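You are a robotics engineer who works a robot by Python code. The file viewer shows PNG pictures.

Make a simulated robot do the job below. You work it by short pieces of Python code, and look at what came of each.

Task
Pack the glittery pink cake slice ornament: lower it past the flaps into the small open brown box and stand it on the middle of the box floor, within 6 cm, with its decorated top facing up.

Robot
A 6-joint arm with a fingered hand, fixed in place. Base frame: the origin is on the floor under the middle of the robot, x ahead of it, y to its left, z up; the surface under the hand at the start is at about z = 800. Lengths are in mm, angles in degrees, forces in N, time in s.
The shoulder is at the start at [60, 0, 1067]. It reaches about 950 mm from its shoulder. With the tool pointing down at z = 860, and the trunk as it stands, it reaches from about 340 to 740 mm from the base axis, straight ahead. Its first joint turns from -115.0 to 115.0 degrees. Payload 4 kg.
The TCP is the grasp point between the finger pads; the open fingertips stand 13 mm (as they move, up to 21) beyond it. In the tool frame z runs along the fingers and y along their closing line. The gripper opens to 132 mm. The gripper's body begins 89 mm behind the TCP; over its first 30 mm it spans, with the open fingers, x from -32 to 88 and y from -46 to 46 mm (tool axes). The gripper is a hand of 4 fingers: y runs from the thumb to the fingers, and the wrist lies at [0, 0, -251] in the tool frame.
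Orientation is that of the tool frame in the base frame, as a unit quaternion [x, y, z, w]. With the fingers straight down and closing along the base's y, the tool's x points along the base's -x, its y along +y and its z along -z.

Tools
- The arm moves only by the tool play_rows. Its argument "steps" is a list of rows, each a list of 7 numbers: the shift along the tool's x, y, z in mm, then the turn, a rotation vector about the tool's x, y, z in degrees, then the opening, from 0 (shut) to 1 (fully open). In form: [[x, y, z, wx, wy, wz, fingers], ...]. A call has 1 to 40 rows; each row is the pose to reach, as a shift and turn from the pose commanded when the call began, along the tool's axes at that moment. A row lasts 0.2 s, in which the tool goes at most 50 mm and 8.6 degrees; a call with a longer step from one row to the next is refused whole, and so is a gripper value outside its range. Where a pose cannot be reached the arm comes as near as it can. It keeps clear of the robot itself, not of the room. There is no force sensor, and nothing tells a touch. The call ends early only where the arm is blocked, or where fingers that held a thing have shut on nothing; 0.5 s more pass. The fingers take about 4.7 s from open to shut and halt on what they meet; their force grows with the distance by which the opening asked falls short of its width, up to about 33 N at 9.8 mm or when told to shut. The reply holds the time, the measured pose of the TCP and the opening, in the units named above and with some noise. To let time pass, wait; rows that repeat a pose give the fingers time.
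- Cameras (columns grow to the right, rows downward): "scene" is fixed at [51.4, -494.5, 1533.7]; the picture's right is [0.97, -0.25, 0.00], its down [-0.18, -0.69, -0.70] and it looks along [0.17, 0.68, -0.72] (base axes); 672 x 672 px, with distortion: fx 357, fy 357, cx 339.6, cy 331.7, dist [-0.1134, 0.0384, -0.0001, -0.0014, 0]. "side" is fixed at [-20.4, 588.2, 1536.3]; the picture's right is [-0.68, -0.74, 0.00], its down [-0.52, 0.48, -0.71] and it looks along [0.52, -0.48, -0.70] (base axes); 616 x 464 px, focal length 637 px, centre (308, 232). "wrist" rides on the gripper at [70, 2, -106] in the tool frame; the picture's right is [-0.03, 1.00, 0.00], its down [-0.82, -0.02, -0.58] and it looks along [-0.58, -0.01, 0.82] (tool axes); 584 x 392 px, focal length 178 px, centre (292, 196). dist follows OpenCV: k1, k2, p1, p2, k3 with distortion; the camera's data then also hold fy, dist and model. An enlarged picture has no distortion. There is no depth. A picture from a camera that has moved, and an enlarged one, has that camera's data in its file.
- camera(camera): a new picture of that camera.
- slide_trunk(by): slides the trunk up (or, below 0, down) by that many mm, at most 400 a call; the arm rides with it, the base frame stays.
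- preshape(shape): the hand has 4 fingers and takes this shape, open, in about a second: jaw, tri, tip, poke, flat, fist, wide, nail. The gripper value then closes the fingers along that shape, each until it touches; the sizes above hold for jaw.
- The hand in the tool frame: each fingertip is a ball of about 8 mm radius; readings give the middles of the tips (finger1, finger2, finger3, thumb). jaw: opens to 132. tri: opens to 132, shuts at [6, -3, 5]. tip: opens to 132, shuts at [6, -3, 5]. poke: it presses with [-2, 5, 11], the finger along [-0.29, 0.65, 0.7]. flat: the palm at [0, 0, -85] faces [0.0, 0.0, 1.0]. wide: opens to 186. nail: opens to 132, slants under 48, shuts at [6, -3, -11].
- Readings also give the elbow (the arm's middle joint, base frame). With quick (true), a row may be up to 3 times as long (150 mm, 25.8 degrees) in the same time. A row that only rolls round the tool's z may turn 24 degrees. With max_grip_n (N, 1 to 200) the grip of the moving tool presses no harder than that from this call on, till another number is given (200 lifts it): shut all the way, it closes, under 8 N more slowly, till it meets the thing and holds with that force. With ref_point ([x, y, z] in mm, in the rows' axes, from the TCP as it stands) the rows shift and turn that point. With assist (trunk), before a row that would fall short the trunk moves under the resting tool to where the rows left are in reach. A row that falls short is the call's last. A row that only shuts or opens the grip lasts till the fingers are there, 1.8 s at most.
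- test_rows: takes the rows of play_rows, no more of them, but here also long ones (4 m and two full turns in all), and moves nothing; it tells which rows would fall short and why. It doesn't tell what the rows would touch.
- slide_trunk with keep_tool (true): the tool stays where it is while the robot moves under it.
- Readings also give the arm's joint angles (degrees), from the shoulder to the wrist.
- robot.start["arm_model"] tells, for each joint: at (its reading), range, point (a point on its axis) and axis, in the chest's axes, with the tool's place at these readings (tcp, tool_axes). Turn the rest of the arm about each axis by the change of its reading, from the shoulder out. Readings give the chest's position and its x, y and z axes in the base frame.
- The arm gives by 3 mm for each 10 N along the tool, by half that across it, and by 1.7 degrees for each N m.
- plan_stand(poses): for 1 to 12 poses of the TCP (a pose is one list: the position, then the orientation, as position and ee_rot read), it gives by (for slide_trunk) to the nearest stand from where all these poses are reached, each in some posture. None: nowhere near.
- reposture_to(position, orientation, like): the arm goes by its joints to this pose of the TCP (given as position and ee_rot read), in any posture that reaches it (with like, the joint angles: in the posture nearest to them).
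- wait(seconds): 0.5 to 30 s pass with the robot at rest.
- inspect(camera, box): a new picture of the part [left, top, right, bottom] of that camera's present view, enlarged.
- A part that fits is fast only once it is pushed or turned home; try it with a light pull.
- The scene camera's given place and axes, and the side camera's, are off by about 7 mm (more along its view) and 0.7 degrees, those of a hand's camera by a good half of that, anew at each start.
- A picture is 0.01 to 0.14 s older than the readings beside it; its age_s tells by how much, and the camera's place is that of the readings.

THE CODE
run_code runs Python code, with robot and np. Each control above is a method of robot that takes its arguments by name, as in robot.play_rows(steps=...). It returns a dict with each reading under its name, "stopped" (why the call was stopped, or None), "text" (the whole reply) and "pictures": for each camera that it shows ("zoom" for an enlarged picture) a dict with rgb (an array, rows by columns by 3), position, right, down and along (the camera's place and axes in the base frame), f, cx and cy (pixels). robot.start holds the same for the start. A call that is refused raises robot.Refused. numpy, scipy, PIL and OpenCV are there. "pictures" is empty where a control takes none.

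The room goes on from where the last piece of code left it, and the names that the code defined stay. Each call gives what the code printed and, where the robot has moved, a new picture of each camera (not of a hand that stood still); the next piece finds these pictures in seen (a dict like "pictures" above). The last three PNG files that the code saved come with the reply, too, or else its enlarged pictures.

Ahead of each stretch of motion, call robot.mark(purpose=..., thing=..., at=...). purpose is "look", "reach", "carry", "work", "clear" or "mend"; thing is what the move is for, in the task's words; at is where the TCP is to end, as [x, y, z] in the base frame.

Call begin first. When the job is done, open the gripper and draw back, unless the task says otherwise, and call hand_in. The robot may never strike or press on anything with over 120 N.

Request:
begin()

```text
The code runs in /workdir/runs/start0.
clock: 0.0
position: [479.7, 221.5, 1069.7]
ee_rot: [0.0, 1.0, -0.001, 0.001]
grip_width: 131.7
shape: jaw
fingertips: [[17.7, 73.3, 5.2], [-17.7, 73.8, 4.8], [-17.8, -73.5, 5.2], [18.4, -74.5, 5.0]]
joint angles: [-27.7, 22.9, 0.0, 91.5, 0.0, 65.6, -62.3]
elbow: [224.6, 86.6, 1409.8]
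trunk travel left (down, up): [-774.0, 216.0]
chest position: [-0.4, -0.5, 1067.3]
chest axes: [[1.0, 0.0, 0.0], [0.0, 1.0, 0.0], [0.0, 0.0, 1.0]]
at 0 s; pictures: scene, wrist, side
```

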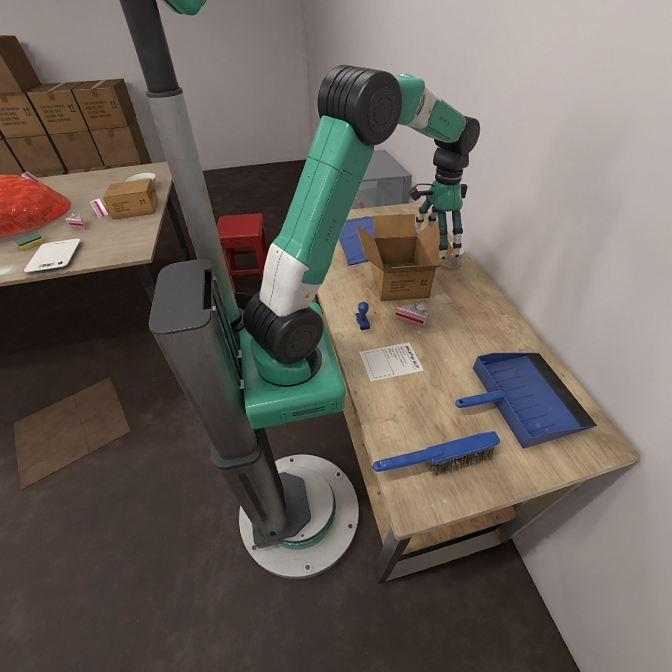

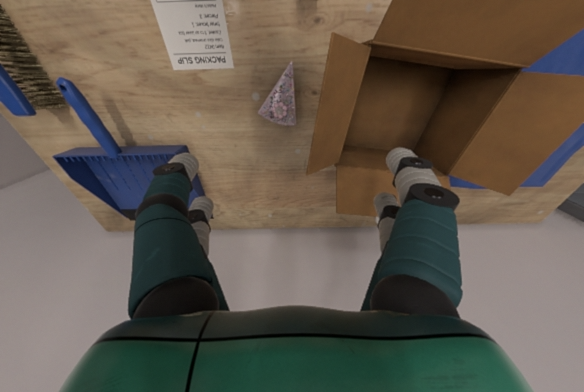

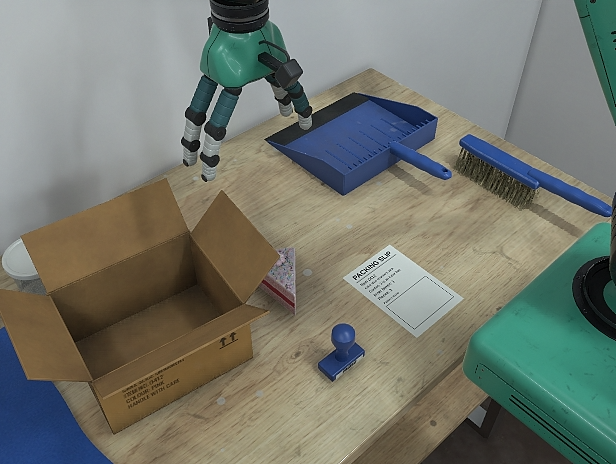

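```python
from PIL import Image
print(robot.start.keys())
print(robot.start['arm_model'])
for k,p in robot.start['pictures'].items():
    print(k,{a:b for a,b in p.items() if a!='rgb'})
Z={}
Z['sc']=robot.inspect(camera='scene',box=[345,205,470,335])['pictures']['zoom']
Z['si']=robot.inspect(camera='side',box=[230,230,330,330])['pictures']['zoom']
Z['wr']=robot.inspect(camera='wrist',box=[235,50,325,140])['pictures']['zoom']
for k,p in Z.items():
    print(k,p['rgb'].shape,{a:b for a,b in p.items() if a!='rgb'})
    Image.fromarray(p['rgb']).save(k+'.png')
```

```text
dict_keys(['stopped', 'text', 'clock', 'position', 'ee_rot', 'grip_width', 'shape', 'fingertips', 'joint angles', 'elbow', 'trunk travel left (down, up)', 'chest position', 'chest axes', 'pictures', 'arm_model'])
{'at': [-27.72, 22.88, 0.0, 91.52, -0.01, 65.6, -62.28], 'range': [[-112.0, 112.0], [-18.0, 155.0], [0.0, 0.0], [2.0, 147.0], [-164.0, 164.0], [-115.0, 115.0], [-172.0, 172.0]], 'point': [[60.0, 0.0, -100.0], [60.0, 0.0, 0.0], [100.3, 21.2, 107.7], [224.6, 86.5, 344.7], [315.6, 134.3, 338.9], [480.2, 220.8, 254.6], [480.2, 220.8, 184.6]], 'axis': [[0.0, 0.0, -1.0], [-0.4652, 0.8852, 0.0], [0.0, 0.0, 0.0], [-0.4652, 0.8852, 0.0], [0.8062, 0.4236, -0.4131], [-0.4652, 0.8852, -0.0001], [0.0, -0.0001, -1.0]], 'slides': [False, False, False, False, False, False, False], 'tcp': [480.2, 220.8, 3.3], 'tool_axes': [[-1.0, 0.0, 0.0], [0.0, 1.0, -0.0001], [0.0, -0.0001, -1.0]]}
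scene {'position': array([  51.4, -494.5, 1533.7]), 'right': array([ 0.9681, -0.2505,  0.    ]), 'down': array([-0.1792, -0.6926, -0.6987]), 'along': array([ 0.175 ,  0.6764, -0.7154]), 'f': 357.0, 'cx': 339.6, 'cy': 331.7, 'fy': 357.0, 'dist': array([-1.134e-01,  3.840e-02, -1.000e-04, -1.400e-03,  0.000e+00]), 'model': 'radial', 'age_s': 0.095}
wrist {'position': array([ 410.6,  221. , 1177.3]), 'right': array([2.520e-02, 9.997e-01, 7.000e-04]), 'down': array([ 0.8162, -0.021 ,  0.5775]), 'along': array([ 0.5773, -0.014 , -0.8164]), 'f': 177.6, 'cx': 292.0, 'cy': 196.0, 'age_s': 0.048}
side {'position': array([ -20.4,  588.2, 1536.3]), 'right': array([-0.6751, -0.7377,  0.    ]), 'down': array([-0.5192,  0.4751, -0.7104]), 'along': array([ 0.5241, -0.4796, -0.7038]), 'f': 637.4, 'cx': 308.0, 'cy': 232.0, 'age_s': 0.079}
sc (672, 672, 3) {'position': array([  51.4, -494.5, 1533.7]), 'right': array([ 0.9681, -0.2505,  0.    ]), 'down': array([-0.1792, -0.6926, -0.6987]), 'along': array([ 0.175 ,  0.6764, -0.7154]), 'f': 1791.9, 'cx': -15.1, 'cy': 654.9, 'age_s': 0.095}
si (464, 616, 3) {'position': array([ -20.4,  588.2, 1536.3]), 'right': array([-0.6751, -0.7377,  0.    ]), 'down': array([-0.5192,  0.4751, -0.7104]), 'along': array([ 0.5241, -0.4796, -0.7038]), 'f': 2957.6, 'cx': 437.9, 'cy': 9.3, 'age_s': 0.079}
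wr (392, 584, 3) {'position': array([ 410.6,  221. , 1177.3]), 'right': array([2.520e-02, 9.997e-01, 7.000e-04]), 'down': array([ 0.8162, -0.021 ,  0.5775]), 'along': array([ 0.5773, -0.014 , -0.8164]), 'f': 773.5, 'cx': 344.3, 'cy': 635.9, 'age_s': 0.048}
at 0 s; pictures: sc.png, si.png, wr.png
```

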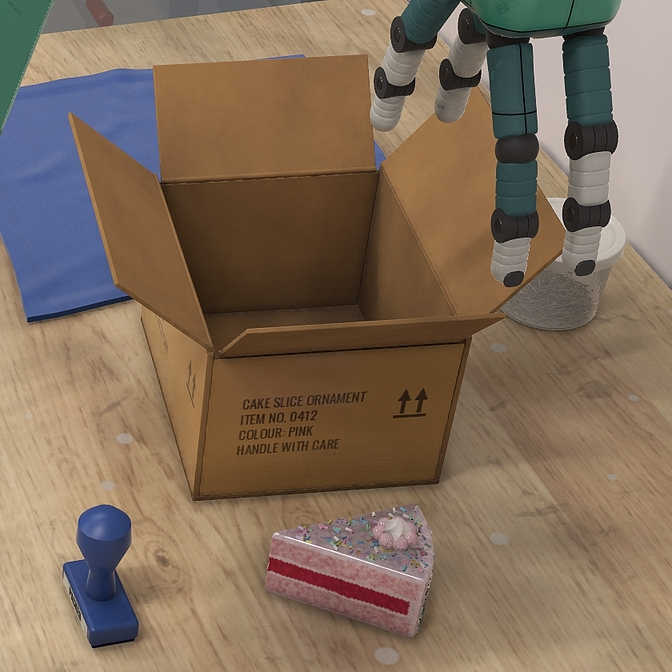

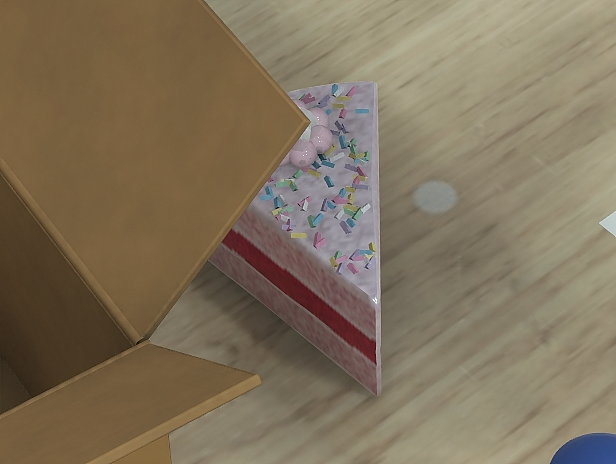

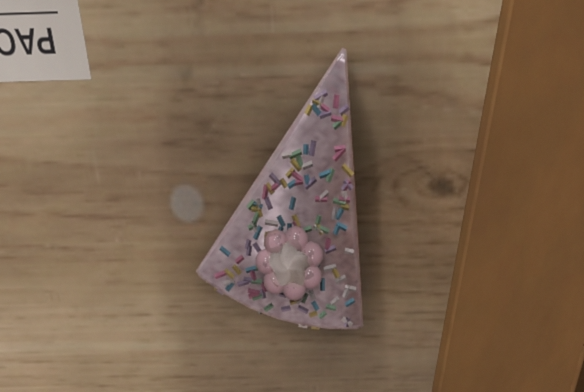

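```python
def ray(p,u,v):
    d=p['along']+p['right']*(u-p['cx'])/p['f']+p['down']*(v-p['cy'])/p['f']
    return np.array(p['position'],float),d/np.linalg.norm(d)
def tri(*obs):
    A=np.zeros((3,3));b=np.zeros(3);rs=[]
    for p,u,v in obs:
        o,d=ray(p,u,v);M=np.eye(3)-np.outer(d,d);A+=M;b+=M@o;rs.append((o,M))
    x=np.linalg.solve(A,b)
    return x.round(1),[round(float(np.linalg.norm(M@(x-o))),1) for o,M in rs]
def onz(p,u,v,z):
    o,d=ray(p,u,v);return (o+d*(z-o[2])/d[2]).round(1)
def proj(p,x):
    r=np.array(x)-p['position'];z=r@p['along']
    return (p['cx']+p['f']*(r@p['right'])/z,p['cy']+p['f']*(r@p['down'])/z)
sc,si,wr=Z['sc'],Z['si'],Z['wr']
print('tip top',tri((sc,273,535),(si,377,302),(wr,344,48)))
print('corner -y top',tri((sc,428,579),(si,377,82),(wr,196,271)))
print('corner +y top',tri((sc,419,506),(wr,363,326)))
print('tip bot',tri((sc,264,597),(si,379,396)))
print('rose',tri((sc,396,524),(wr,289,262)))
print('spot',tri((sc,387,656),(si,435,197),(wr,186,203)))
Z['si2']=robot.inspect(camera='side',box=[0,165,300,445])['pictures']['zoom']
Z['wr2']=robot.inspect(camera='wrist',box=[295,0,584,230])['pictures']['zoom']
for k in ['si2','wr2']:
    Image.fromarray(Z[k]['rgb']).resize((Z[k]['rgb'].shape[1]*2,Z[k]['rgb'].shape[0]*2),Image.LANCZOS).save(k+'.png')
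```

```text
tip top (array([405.9, 217.2, 844.6]), [5.9, 7.2, 7.9])
corner -y top (array([474.8, 157.2, 845.2]), [4.3, 6.5, 7.9])
corner +y top (array([498.7, 225.1, 831.9]), [5.6, 5.6])
tip bot (array([411.6, 213.4, 793.2]), [5.3, 5.3])
rose (array([469.3, 196.5, 849. ]), [4.8, 4.8])
spot (array([455.6, 148.4, 798. ]), [4.5, 7.4, 7.5])
at 0 s; pictures: si2.png, wr2.png
```

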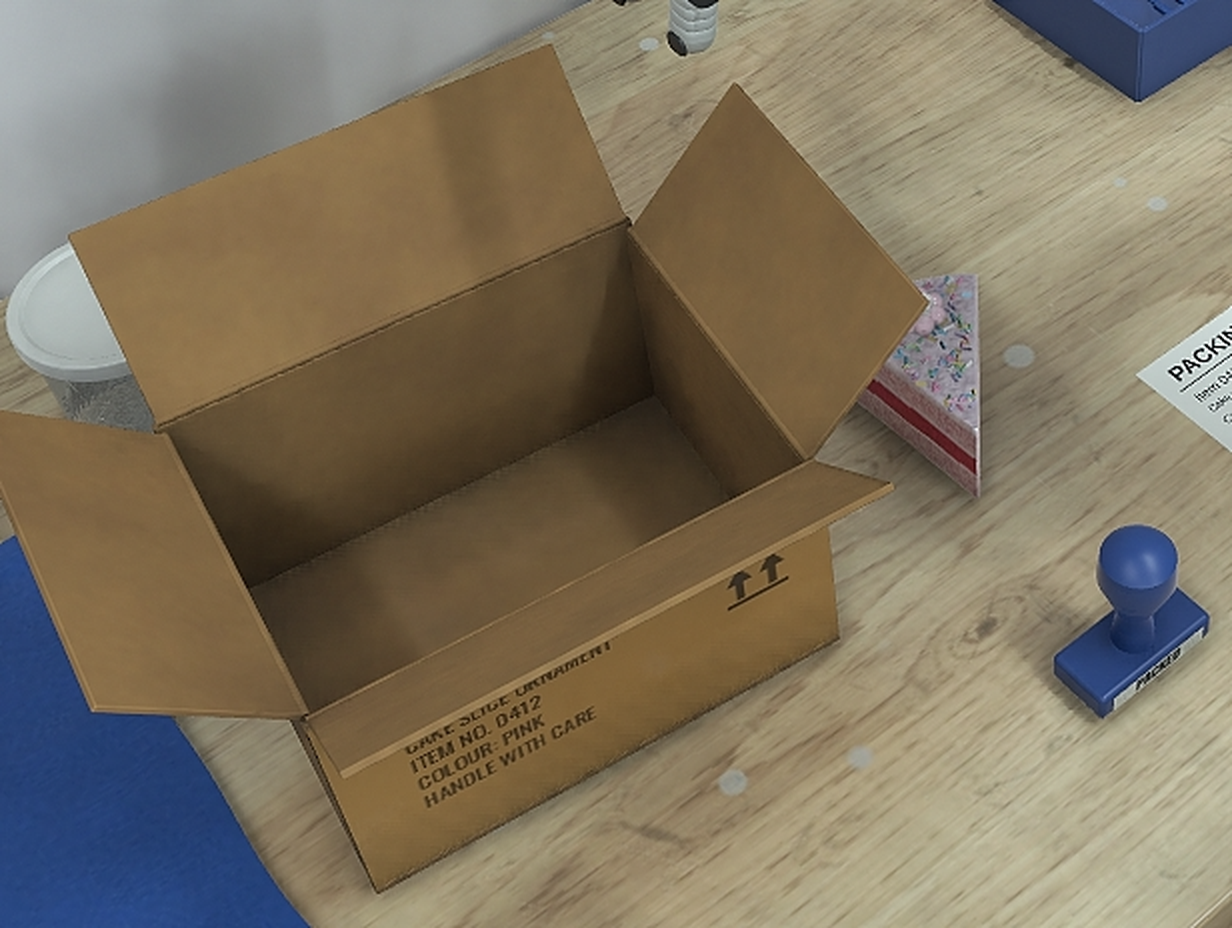

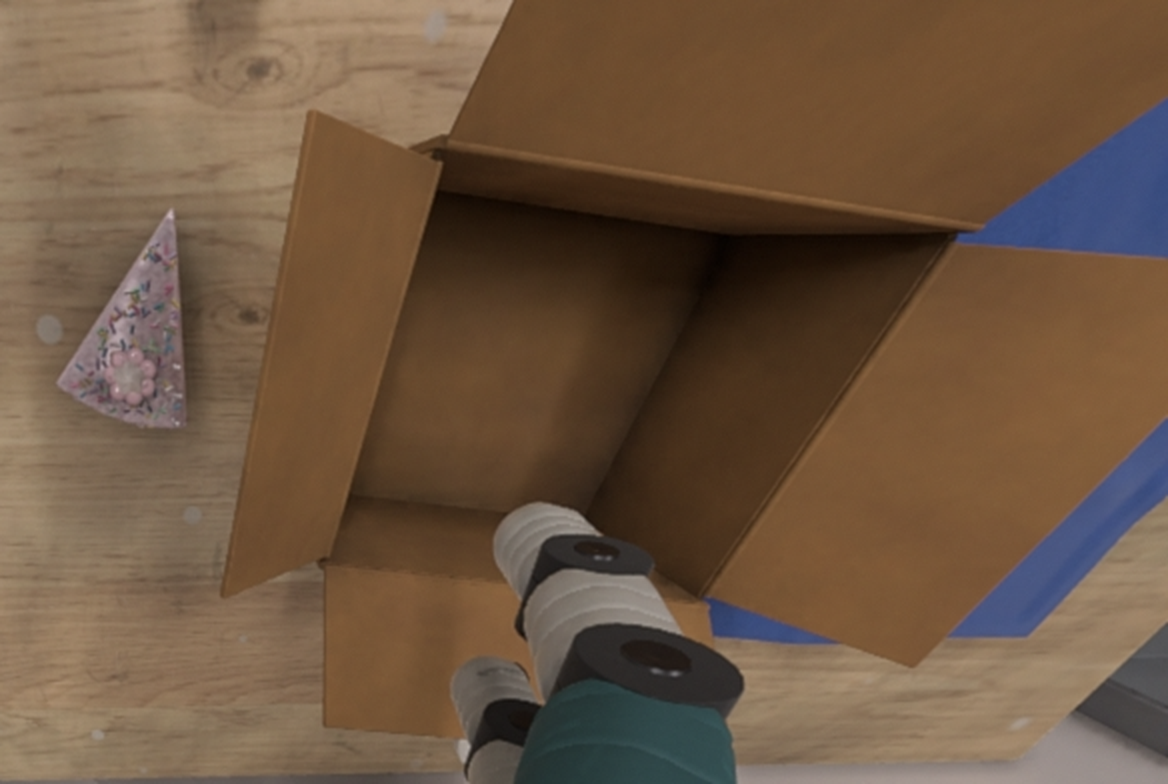

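```python
Z['si3']=robot.inspect(camera='side',box=[165,60,335,190])['pictures']['zoom']
Z['sc3']=robot.inspect(camera='scene',box=[385,150,495,262])['pictures']['zoom']
for k in ['si3','sc3']:
    Image.fromarray(Z[k]['rgb']).resize((Z[k]['rgb'].shape[1]*2,Z[k]['rgb'].shape[0]*2),Image.LANCZOS).save(k+'.png')
from scipy.spatial.transform import Rotation as Ro
R0=Ro.from_quat(robot.start['ee_rot']).as_matrix();P0=np.array(robot.start['position'])
for t in robot.start['fingertips']:
    x=P0+R0@np.array(t);print(x.round(1),np.array(proj(Z['si3'],x))*2,np.array(proj(Z['sc3'],x))*2,np.array(proj(Z['wr2'],x))*2,proj(robot.start['pictures']['wrist'],x))
```

```text
[ 462.   294.8 1064.3] [345.17152062 885.65069032] [350.44654122 890.7123171 ] [548.12421612 543.82268016] (np.float64(402.1636947189513), np.float64(159.5126990358273))
[ 497.4  295.3 1064.8] [213.25618454 780.88926569] [488.19628914 869.33516839] [500.69551881 686.74991849] (np.float64(388.2500233584558), np.float64(201.44179967656763))
[ 497.5  148.  1064.7] [890.90442435 428.88458552] [ 776.84564135 1200.51834042] [-127.17692013  699.63728991] (np.float64(204.0575140161199), np.float64(205.22243589013718))
[ 461.3  147.  1064.8] [1031.59041722  514.44118026] [ 623.06425513 1226.2244492 ] [-188.16652053  559.07039477] (np.float64(186.16561934817813), np.float64(163.98576496832683))
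at 0 s; pictures: si3.png, sc3.png
```

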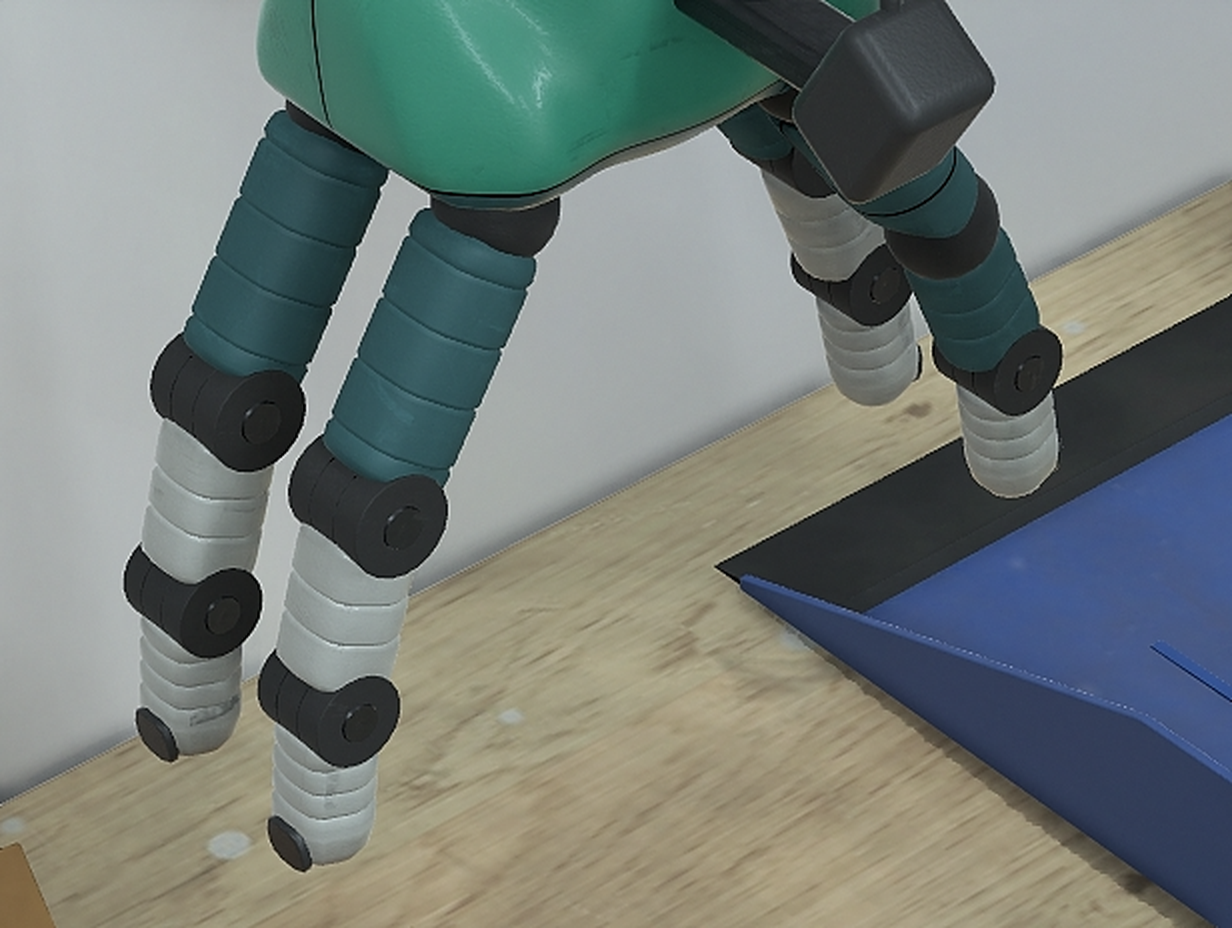

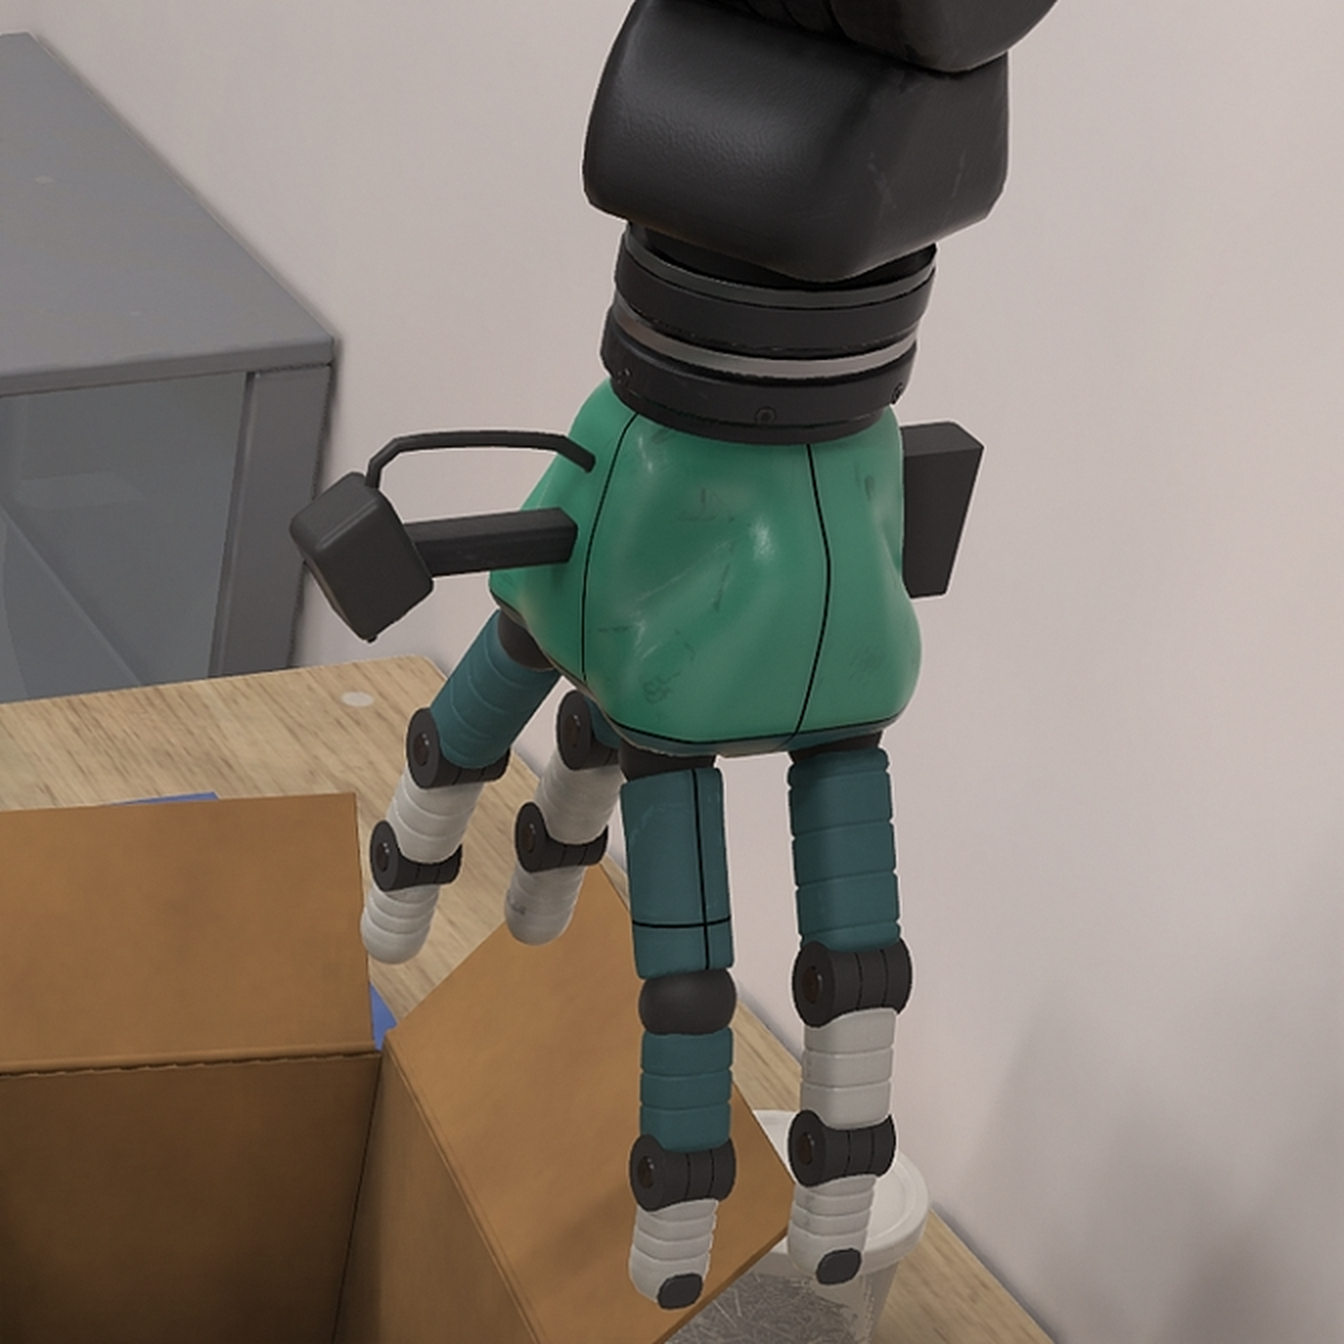

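```python
from scipy.optimize import least_squares
camof={'sc':0,'sc3':0,'si':1,'si2':1,'si3':1,'wr':2,'wr2':2}
scale={'sc':1,'sc3':2,'si':1,'si2':2,'si3':2,'wr':1,'wr2':2}
OBS={
'tip':[('sc',273,535),('si',377,302),('wr',344,48)],
'cm':[('sc',428,579),('si',377,82),('wr',196,271)],
'cp':[('sc',419,506),('wr',363,326)],
'tipb':[('sc',264,597),('si',379,396)],
'rose':[('sc',396,524),('wr',289,262)],
'spot':[('sc',387,656),('si',435,197),('wr',186,203)],
'A':[('sc',212,351),('si2',808,460),('wr2',440,150)],
'B':[('sc',470,338),('si2',631,224),('wr2',326,562)],
'C':[('sc',379,171),('si2',163,430),('wr2',706,600)],
'D':[('sc',162,181),('si2',305,717),('wr2',965,234)],
'Ab':[('sc',193,499),('si2',839,638)],
'fmA':[('sc',249,330),('si2',927,299),('wr2',311,110)],
'fmB':[('sc',505,315),('si2',736,83),('wr2',221,597)],
'fpC':[('sc',367,55),('wr2',914,667)],
'fpD':[('sc',153,66),('si2',92,711)],
'fxB':[('si2',551,44),('wr2',324,725)],
'fnA':[('sc',116,286),('si2',891,486)],
'fnD':[('sc',70,113),('si2',343,774)],
'spot2':[('sc',124,438),('si2',733,782)],
'spot3':[('sc',108,486),('si2',861,757),('wr2',435,24)],
'spot4':[('sc',498,539),('wr2',192,515)],
}
FT=[P0+R0@np.array(t) for t in [[18,74,5],[-18,74,5],[-18,-74,5],[18,-74,5]]]
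KN=[(FT[0],'si3',322,820),(FT[1],'si3',188,712),(FT[2],'si3',868,362),(FT[3],'si3',1010,452),
(FT[0],'sc3',392,932),(FT[1],'sc3',536,914),(FT[2],'sc3',824,1249),(FT[3],'sc3',667,1272),(FT[0],'wr2',545,553),(FT[1],'wr2',491,697)]
def corr(p,c):
    # c in camera axes
    M=np.array([p['right'],p['down'],p['along']]).T
    M2=M@Ro.from_rotvec(np.radians(c[3:])).as_matrix()
    q=dict(p);q['position']=p['position']+M@c[:3];q['right'],q['down'],q['along']=M2.T
    return q
def solve():
    names=list(OBS)
    x0=np.concatenate([np.zeros(18)]+[tri(*[(Z[k],u/scale[k],v/scale[k]) for k,u,v in OBS[n]])[0] for n in names])
    def res(x):
        C=x[:18].reshape(3,6);X=x[18:].reshape(-1,3);r=[]
        cs={k:corr(Z[k],C[camof[k]]) for k in camof}
        def e(P,k,u,v,s):
            p=cs[k];z=(P-p['position'])@p['along']
            return (np.array(proj(p,P))-np.array([u,v])/scale[k])*z/p['f']/s
        for n,P in zip(names,X):
            for k,u,v in OBS[n]: r+=list(e(P,k,u,v,1.0))
        for P,k,u,v in KN: r+=list(e(P,k,u,v,1.5))
        r+=list((C/np.array([[5,5,8,.5,.5,.5],[5,5,8,.5,.5,.5],[3,3,4,.3,.3,.3]])).ravel())
        return np.array(r)
    s=least_squares(res,x0,loss='soft_l1')
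    print('rms',np.sqrt(np.mean(s.fun**2)),np.abs(s.fun).max())
    return s.x[:18].reshape(3,6),dict(zip(names,s.x[18:].reshape(-1,3)))
CC,X=solve()
print(CC.round(2))
for n in X: print(n,X[n].round(1))
```

```text
rms 0.5435158023600638 2.3258786684711805
[[-1.11 -2.84 -0.62  0.36 -0.51 -0.32]
 [ 2.    5.11  3.06 -0.37  0.15 -0.34]
 [ 1.61 -0.46 -0.97  0.01 -0.02  0.1 ]]
tip [398.3 223.  848. ]
cm [466.1 163.8 850. ]
cp [490.1 228.3 845.9]
tipb [398.6 221.5 800.2]
rose [462.2 200.9 861.1]
spot [447.4 154.9 802.5]
A [387.8 313.5 915.3]
B [536.6 291.5 913.9]
C [562.5 483.7 913. ]
D [416.3 505.1 913.6]
Ab [382.9 312.2 804.3]
fmA [383.3 259.3 967.8]
fmB [524.9 239.1 967.2]
fpC [559.2 520.8 976.7]
fpD [424.6 559.5 966.6]
fxB [586.4 285.1 974.5]
fnA [327.8 322.3 964.7]
fnD [354.4 513.6 966.1]
spot2 [359.6 383.  803. ]
spot3 [336.  339.4 801.9]
spot4 [553.6 231.9 803.4]
at 0 s; pictures: none, as the robot has not moved
```

```python
cs={k:corr(Z[k],CC[camof[k]]) for k in camof}
def ony(p,u,v,y):
    o,d=ray(p,u,v);return (o+d*(y-o[1])/d[1])
for nm,u,v in [('box top near out',982,445),('box bot near out',946,594),('box top far out',962,422),('ringL',602,350),('ringR',917,345),('bodyR',921,650),('wristR',1005,200),('wristL',583,180)]:
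    print(nm,[(R0.T@(ony(cs['sc3'],u/2,v/2,P0[1]+dy)-P0)).round(0) for dy in (-15,-8,0,8,15)])
for z in (846,848,850):
    pts=[onz(cs['wr'],u,v,z) for u,v in [(344,48),(196,271),(363,326),(277,319)]]
    print(pts,[np.linalg.norm(p-pts[0]).round(1) for p in pts[1:]],[np.degrees(np.arctan2(*(p-pts[0])[1::-1])).round(1) for p in pts[1:]])
print([onz(cs['sc'],u,v,848) for u,v in [(273,535),(428,579),(419,506)]],[onz(cs['sc'],u,v,802) for u,v in [(264,597),(414,638)]])
print([onz(cs['si'],u,v,848) for u,v in [(377,302),(377,82)]])
print('floor corners',tri((cs['sc'],358,304),(cs['wr2'],590/2,520/2)),tri((cs['si2'],655/2,394/2),(cs['si2'],655/2,394/2+1e-3),(cs['wr2'],345/2,495/2)))
```

```text
box top near out [array([ -46.,  -15., -139.]), array([ -50.,   -8., -135.]), array([ -56.,   -0., -132.]), array([ -61.,    8., -128.]), array([ -66.,   15., -125.])]
box bot near out [array([ -46.,  -15., -108.]), array([ -51.,   -8., -105.]), array([ -57.,   -0., -101.]), array([-62.,   8., -97.]), array([-67.,  15., -93.])]
box top far out [array([ -40.,  -15., -144.]), array([ -45.,   -8., -141.]), array([ -50.,   -0., -137.]), array([ -55.,    8., -133.]), array([ -60.,   15., -130.])]
ringL [array([  41.,  -15., -166.]), array([  38.,   -8., -163.]), array([  33.,   -0., -159.]), array([  29.,    8., -156.]), array([  25.,   15., -153.])]
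ringR [array([ -26.,  -15., -160.]), array([ -30.,   -8., -157.]), array([ -35.,   -0., -154.]), array([ -41.,    8., -150.]), array([ -45.,   15., -147.])]
bodyR [array([-44., -15., -97.]), array([-49.,  -8., -93.]), array([-54.,  -0., -89.]), array([-59.,   8., -85.]), array([-64.,  15., -81.])]
wristR [array([ -37.,  -15., -186.]), array([ -42.,   -8., -183.]), array([ -47.,   -0., -180.]), array([ -52.,    8., -177.]), array([ -57.,   15., -174.])]
wristL [array([  52.,  -15., -197.]), array([  48.,   -8., -195.]), array([  44.,   -0., -192.]), array([  39.,    8., -189.]), array([  36.,   15., -186.])]
[array([398.3, 223.3, 846. ]), array([466.6, 163.1, 846. ]), array([489.1, 228.6, 846. ]), array([485.4, 193.6, 846. ])] [np.float64(91.0), np.float64(91.0), np.float64(92.0)] [np.float64(-41.4), np.float64(3.3), np.float64(-18.8)]
[array([398.3, 223.3, 848. ]), array([466.3, 163.5, 848. ]), array([488.6, 228.6, 848. ]), array([485. , 193.8, 848. ])] [np.float64(90.6), np.float64(90.5), np.float64(91.6)] [np.float64(-41.3), np.float64(3.4), np.float64(-18.8)]
[array([398.4, 223.3, 850. ]), array([466. , 163.8, 850. ]), array([488.2, 228.5, 850. ]), array([484.5, 194. , 850. ])] [np.float64(90.1), np.float64(90.0), np.float64(90.9)] [np.float64(-41.4), np.float64(3.3), np.float64(-18.8)]
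[array([397.8, 222.6, 848. ]), array([469.4, 166.1, 848. ]), array([490.1, 225.9, 848. ])] [array([396.4, 219.3, 802. ]), array([468.9, 165.4, 802. ])]
[array([398.7, 222.6, 848. ]), array([466.1, 163.1, 848. ])]
floor corners (array([565.5, 488.9, 802.9]), [0.8, 0.8]) (array([517.4, 309.5, 841.3]), [6.9, 6.9, 13.7])
at 0 s; pictures: none, as the robot has not moved
```

```python
from scipy.spatial import cKDTree
from scipy.spatial.transform import Slerp
from scipy.interpolate import PchipInterpolator
Rdown=Ro.from_quat([0,1,0,0])
def ori(yaw,tilt=0):
    # tilt>0: the wrist leans toward tool +x
    return Ro.from_euler('z',yaw,degrees=True)*Rdown*Ro.from_euler('y',-tilt,degrees=True)
cmd={'P':np.array([480.,221.,1070.]),'R':Rdown}
def rows_for(poses):
    return [list(map(float,np.r_[cmd['R'].inv().apply(np.array(P)-cmd['P']),(cmd['R'].inv()*R).as_rotvec(degrees=True),g])) for P,R,g in poses]
def play(poses,**kw):
    r=robot.play_rows(steps=rows_for(poses),**kw)
    cmd['P']=np.array(poses[-1][0],float);cmd['R']=poses[-1][1]
    print(r['text']);return r
def path(keys):
    # keys: row, x,y,z,yaw,tilt,g
    k=np.array(keys,float);f=PchipInterpolator(k[:,0],k[:,1:])
    return [(v[:3],ori(v[3],v[4]),float(np.clip(v[5],0,1))) for v in f(np.arange(1,k[-1,0]+1))]
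def quad(a,b,c,d,n=50):
    s=np.linspace(0,1,n)[:,None,None];t=np.linspace(0,1,n)[None,:,None]
    return ((1-s)*((1-t)*a+t*b)+s*((1-t)*d+t*c)).reshape(-1,3)
X['fxC']=X['C']+X['fxB']-X['B']
dn=np.array([0,0,-112.])
env=np.vstack([quad(X[a],X[b],X[b]+dn,X[a]+dn) for a,b in ['AB','BC','CD','DA']]+[quad(X['A'],X['B'],X['fmB'],X['fmA']),quad(X['B'],X['C'],X['fxC'],X['fxB']),quad(X['C'],X['D'],X['fpD'],X['fpC']),quad(X['D'],X['A'],X['fnA'],X['fnD'])])
T=cKDTree(env)
def boxpts(lo,hi,n=9):
    return np.array(np.meshgrid(*[np.linspace(l,h,n) for l,h in zip(lo,hi)])).reshape(3,-1).T
def cyl(r,z0,z1):
    return np.array([[r*np.cos(a),r*np.sin(a),z] for a in np.linspace(0,6.28,40) for z in np.linspace(z0,z1,8)])
cake=np.array([[r*np.sin(a),60.3-r*np.cos(a),z] for r in np.linspace(0,91,10) for a in np.radians(np.linspace(-22.4,22.4,7)) for z in (-17,6,29)])
def clear(P,R,g,held=False):
    h=max(g*66,29 if held else 0)+8
    f=np.vstack([np.vstack([np.linspace([sx*18,sy*h,5],[sx*18,sy*h,-45],10),np.linspace([sx*18,sy*h,-45],[sx*18,sy*34,-89],10)]) for sx in(1,-1) for sy in (1,-1)])
    parts={'fing':(f,10),'body':(boxpts([-33,-46,-119],[33,46,-89]),0),'fin':(boxpts([-53,-8,-137],[-30,8,-103],5),0),'cam':(boxpts([60,-14,-130],[90,14,-98],5),0),'ring':(cyl(35,-175,-119),0),'wrist':(cyl(52,-250,-175),0)}
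    if held: parts['cake']=(cake,0)
    return {k:int(T.query(P+R.apply(p))[0].min()-r) for k,(p,r) in parts.items()}
ap=path([[0,480,221,1070,0,0,1],[1,479,218,1068,3,0.2,.98],[6,464,188,1020,43,3,.8],[10,453,177,945,69,5,.73],[13,452,180,895,71,5,.73]])
for p in ap: print(p[0].round(),clear(*p))
print(ori(71,5).apply([0,0,-100]))
G=np.array([455.3,203.4,831])
print(clear(G,ori(71,5),.73))
BC=(X['A']+X['B']+X['C']+X['D'])/4;print(BC)
for z in (1020,950,900,860,835): print(z,clear(np.array([BC[0],BC[1]+5,z]),ori(81.6,5),.6,True))
print(robot.test_rows(steps=rows_for(ap+[(G,ori(71,5),.73),([452,180,1030],ori(71,5),.4),([BC[0],BC[1],1030],ori(81.6,5),.4),([BC[0],BC[1],835],ori(81.6,5),.4)]))['text'])
```

```text
[ 479.  218. 1068.] {'fing': 93, 'body': 189, 'fin': 204, 'cam': 199, 'ring': 219, 'wrist': 275}
[ 477.  213. 1063.] {'fing': 85, 'body': 184, 'fin': 199, 'cam': 196, 'ring': 214, 'wrist': 270}
[ 474.  207. 1055.] {'fing': 73, 'body': 176, 'fin': 192, 'cam': 191, 'ring': 206, 'wrist': 262}
[ 471.  199. 1045.] {'fing': 61, 'body': 166, 'fin': 182, 'cam': 186, 'ring': 197, 'wrist': 252}
[ 467.  193. 1033.] {'fing': 51, 'body': 155, 'fin': 171, 'cam': 182, 'ring': 186, 'wrist': 240}
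[ 464.  188. 1020.] {'fing': 38, 'body': 143, 'fin': 159, 'cam': 178, 'ring': 175, 'wrist': 229}
[ 461.  184. 1004.] {'fing': 27, 'body': 128, 'fin': 144, 'cam': 172, 'ring': 161, 'wrist': 214}
[457. 181. 985.] {'fing': 21, 'body': 111, 'fin': 126, 'cam': 165, 'ring': 144, 'wrist': 197}
[455. 178. 964.] {'fing': 27, 'body': 94, 'fin': 106, 'cam': 159, 'ring': 126, 'wrist': 178}
[453. 177. 945.] {'fing': 33, 'body': 78, 'fin': 89, 'cam': 152, 'ring': 109, 'wrist': 159}
[452. 177. 928.] {'fing': 35, 'body': 63, 'fin': 72, 'cam': 145, 'ring': 94, 'wrist': 143}
[452. 178. 911.] {'fing': 37, 'body': 51, 'fin': 57, 'cam': 139, 'ring': 79, 'wrist': 126}
[452. 180. 895.] {'fing': 38, 'body': 40, 'fin': 42, 'cam': 134, 'ring': 65, 'wrist': 110}
[-2.83751343 -8.24073737 99.61946981]
{'fing': 43, 'body': 20, 'fin': 4, 'cam': 113, 'ring': 21, 'wrist': 43}
[475.80622244 398.45545407 913.95813816]
1020 {'fing': 75, 'body': 153, 'fin': 178, 'cam': 153, 'ring': 187, 'wrist': 231, 'cake': 67}
950 {'fing': 29, 'body': 100, 'fin': 123, 'cam': 92, 'ring': 130, 'wrist': 166, 'cake': 15}
900 {'fing': 16, 'body': 68, 'fin': 94, 'cam': 56, 'ring': 98, 'wrist': 124, 'cake': 13}
860 {'fing': 16, 'body': 41, 'fin': 70, 'cam': 27, 'ring': 72, 'wrist': 95, 'cake': 13}
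835 {'fing': 16, 'body': 28, 'fin': 56, 'cam': 9, 'ring': 54, 'wrist': 79, 'cake': 13}
every row is in reach
fingertips at the last pose, as now bent (base frame): [[400.0, 392.0, 829.0], [405.0, 427.0, 832.0], [552.0, 406.0, 832.0], [547.0, 370.0, 829.0]]
at 0 s; pictures: scene, wrist, side
```

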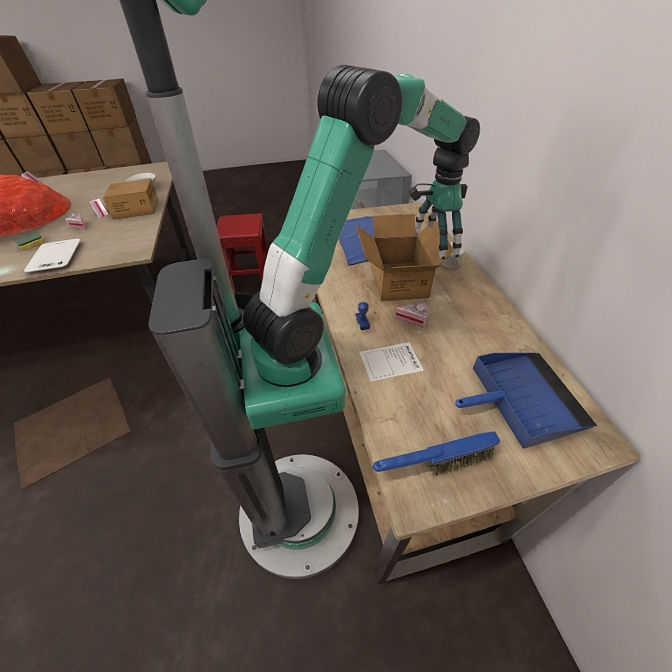

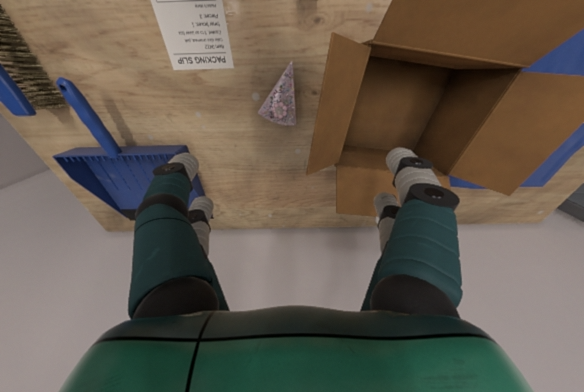

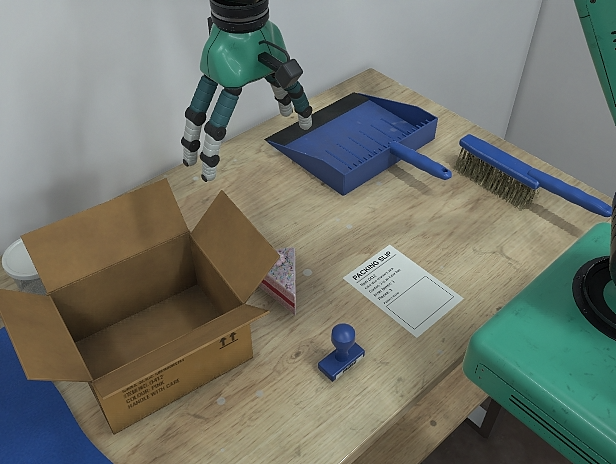

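```python
ap=path([[0,480,221,1070,0,0,1],[1,479,218,1068,3,0.2,.97],[6,464,189,1020,42,3,.78],[10,454,184,940,68,5,.73],[13,452,192,878,71,5,.73]])
print(min(min(clear(*p).values()) for p in ap))
robot.mark(purpose='reach',thing='glittery pink cake slice ornament',at=[455,203,831])
r=play(ap)
Z['wr4']=robot.inspect(camera='wrist',box=[170,110,414,274])['pictures']['zoom']
Z['sc4']=robot.inspect(camera='scene',box=[360,225,475,340])['pictures']['zoom']
Z['si4']=robot.inspect(camera='side',box=[180,120,440,320])['pictures']['zoom']
def sv(k,s=2): Image.fromarray(Z[k]['rgb']).resize((Z[k]['rgb'].shape[1]*s,Z[k]['rgb'].shape[0]*s),Image.LANCZOS).save(k+'.png')
for k in ['wr4','sc4','si4']: sv(k)
```

```text
15
Traceback (most recent call last):
  File "code7", line 4, in <module>
    r=play(ap)
  File "code6", line 12, in play
    r=robot.play_rows(steps=rows_for(poses),**kw)
Refused: row 4 steps farther than a row can; nothing moved
at 0 s; pictures: scene, wrist, side
```

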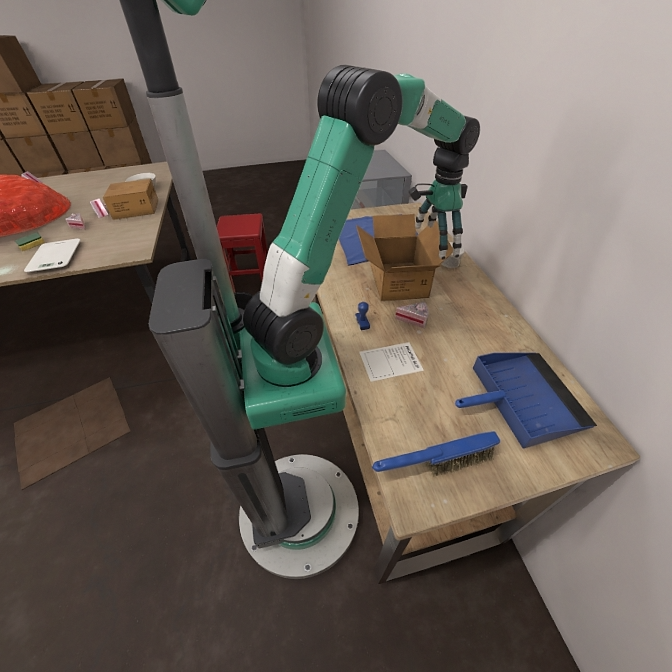

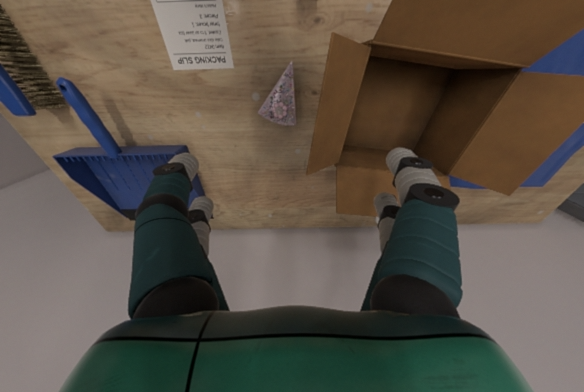

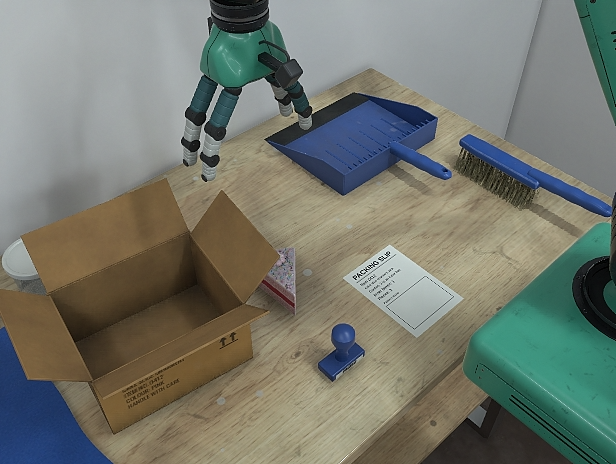

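```python
ap=path([[0,480,221,1070,0,0,1],[1,479,218,1068,4,0.2,.97],[7,464,188,1020,47,3,.78],[11,454,184,945,69,5,.73],[15,452,192,878,71,5,.73]])
print(min(min(clear(*p).values()) for p in ap),max(np.degrees((a[1].inv()*b[1]).magnitude()) for a,b in zip(ap,ap[1:])))
robot.mark(purpose='reach',thing='glittery pink cake slice ornament',at=[455,203,831])
r=play(ap)
Z['wr4']=robot.inspect(camera='wrist',box=[170,90,414,254])['pictures']['zoom']
Z['sc4']=robot.inspect(camera='scene',box=[360,225,475,340])['pictures']['zoom']
Z['si4']=robot.inspect(camera='side',box=[180,120,440,320])['pictures']['zoom']
def sv(k,s=2): Image.fromarray(Z[k]['rgb']).resize((Z[k]['rgb'].shape[1]*s,Z[k]['rgb'].shape[0]*s),Image.LANCZOS).save(k+'.png')
for k in ['wr4','sc4','si4']: sv(k)
```

```text
18 8.042742957701721
clock: 3.5
position: [451.0, 190.7, 878.3]
ee_rot: [-0.58, 0.814, 0.025, 0.034]
grip_width: 97.5
shape: jaw
fingertips: [[18.0, 57.1, 4.3], [-17.7, 57.2, 5.4], [-18.4, -57.5, 5.0], [18.3, -55.8, 4.9]]
joint angles: [-24.0, 33.1, 0.0, 118.1, 8.4, 25.8, -144.4]
elbow: [281.4, 100.1, 1374.3]
joints allow a turn about the tool's z of: [310.0, -30.0]
trunk travel left (down, up): [-774.0, 216.0]
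chest position: [-0.3, -0.5, 1067.4]
chest axes: [[1.0, 0.0, -0.0001], [0.0, 1.0, 0.0], [0.0001, 0.0, 1.0]]
at 3 s; pictures: scene, wrist, side, wr4.png, sc4.png, si4.png
```

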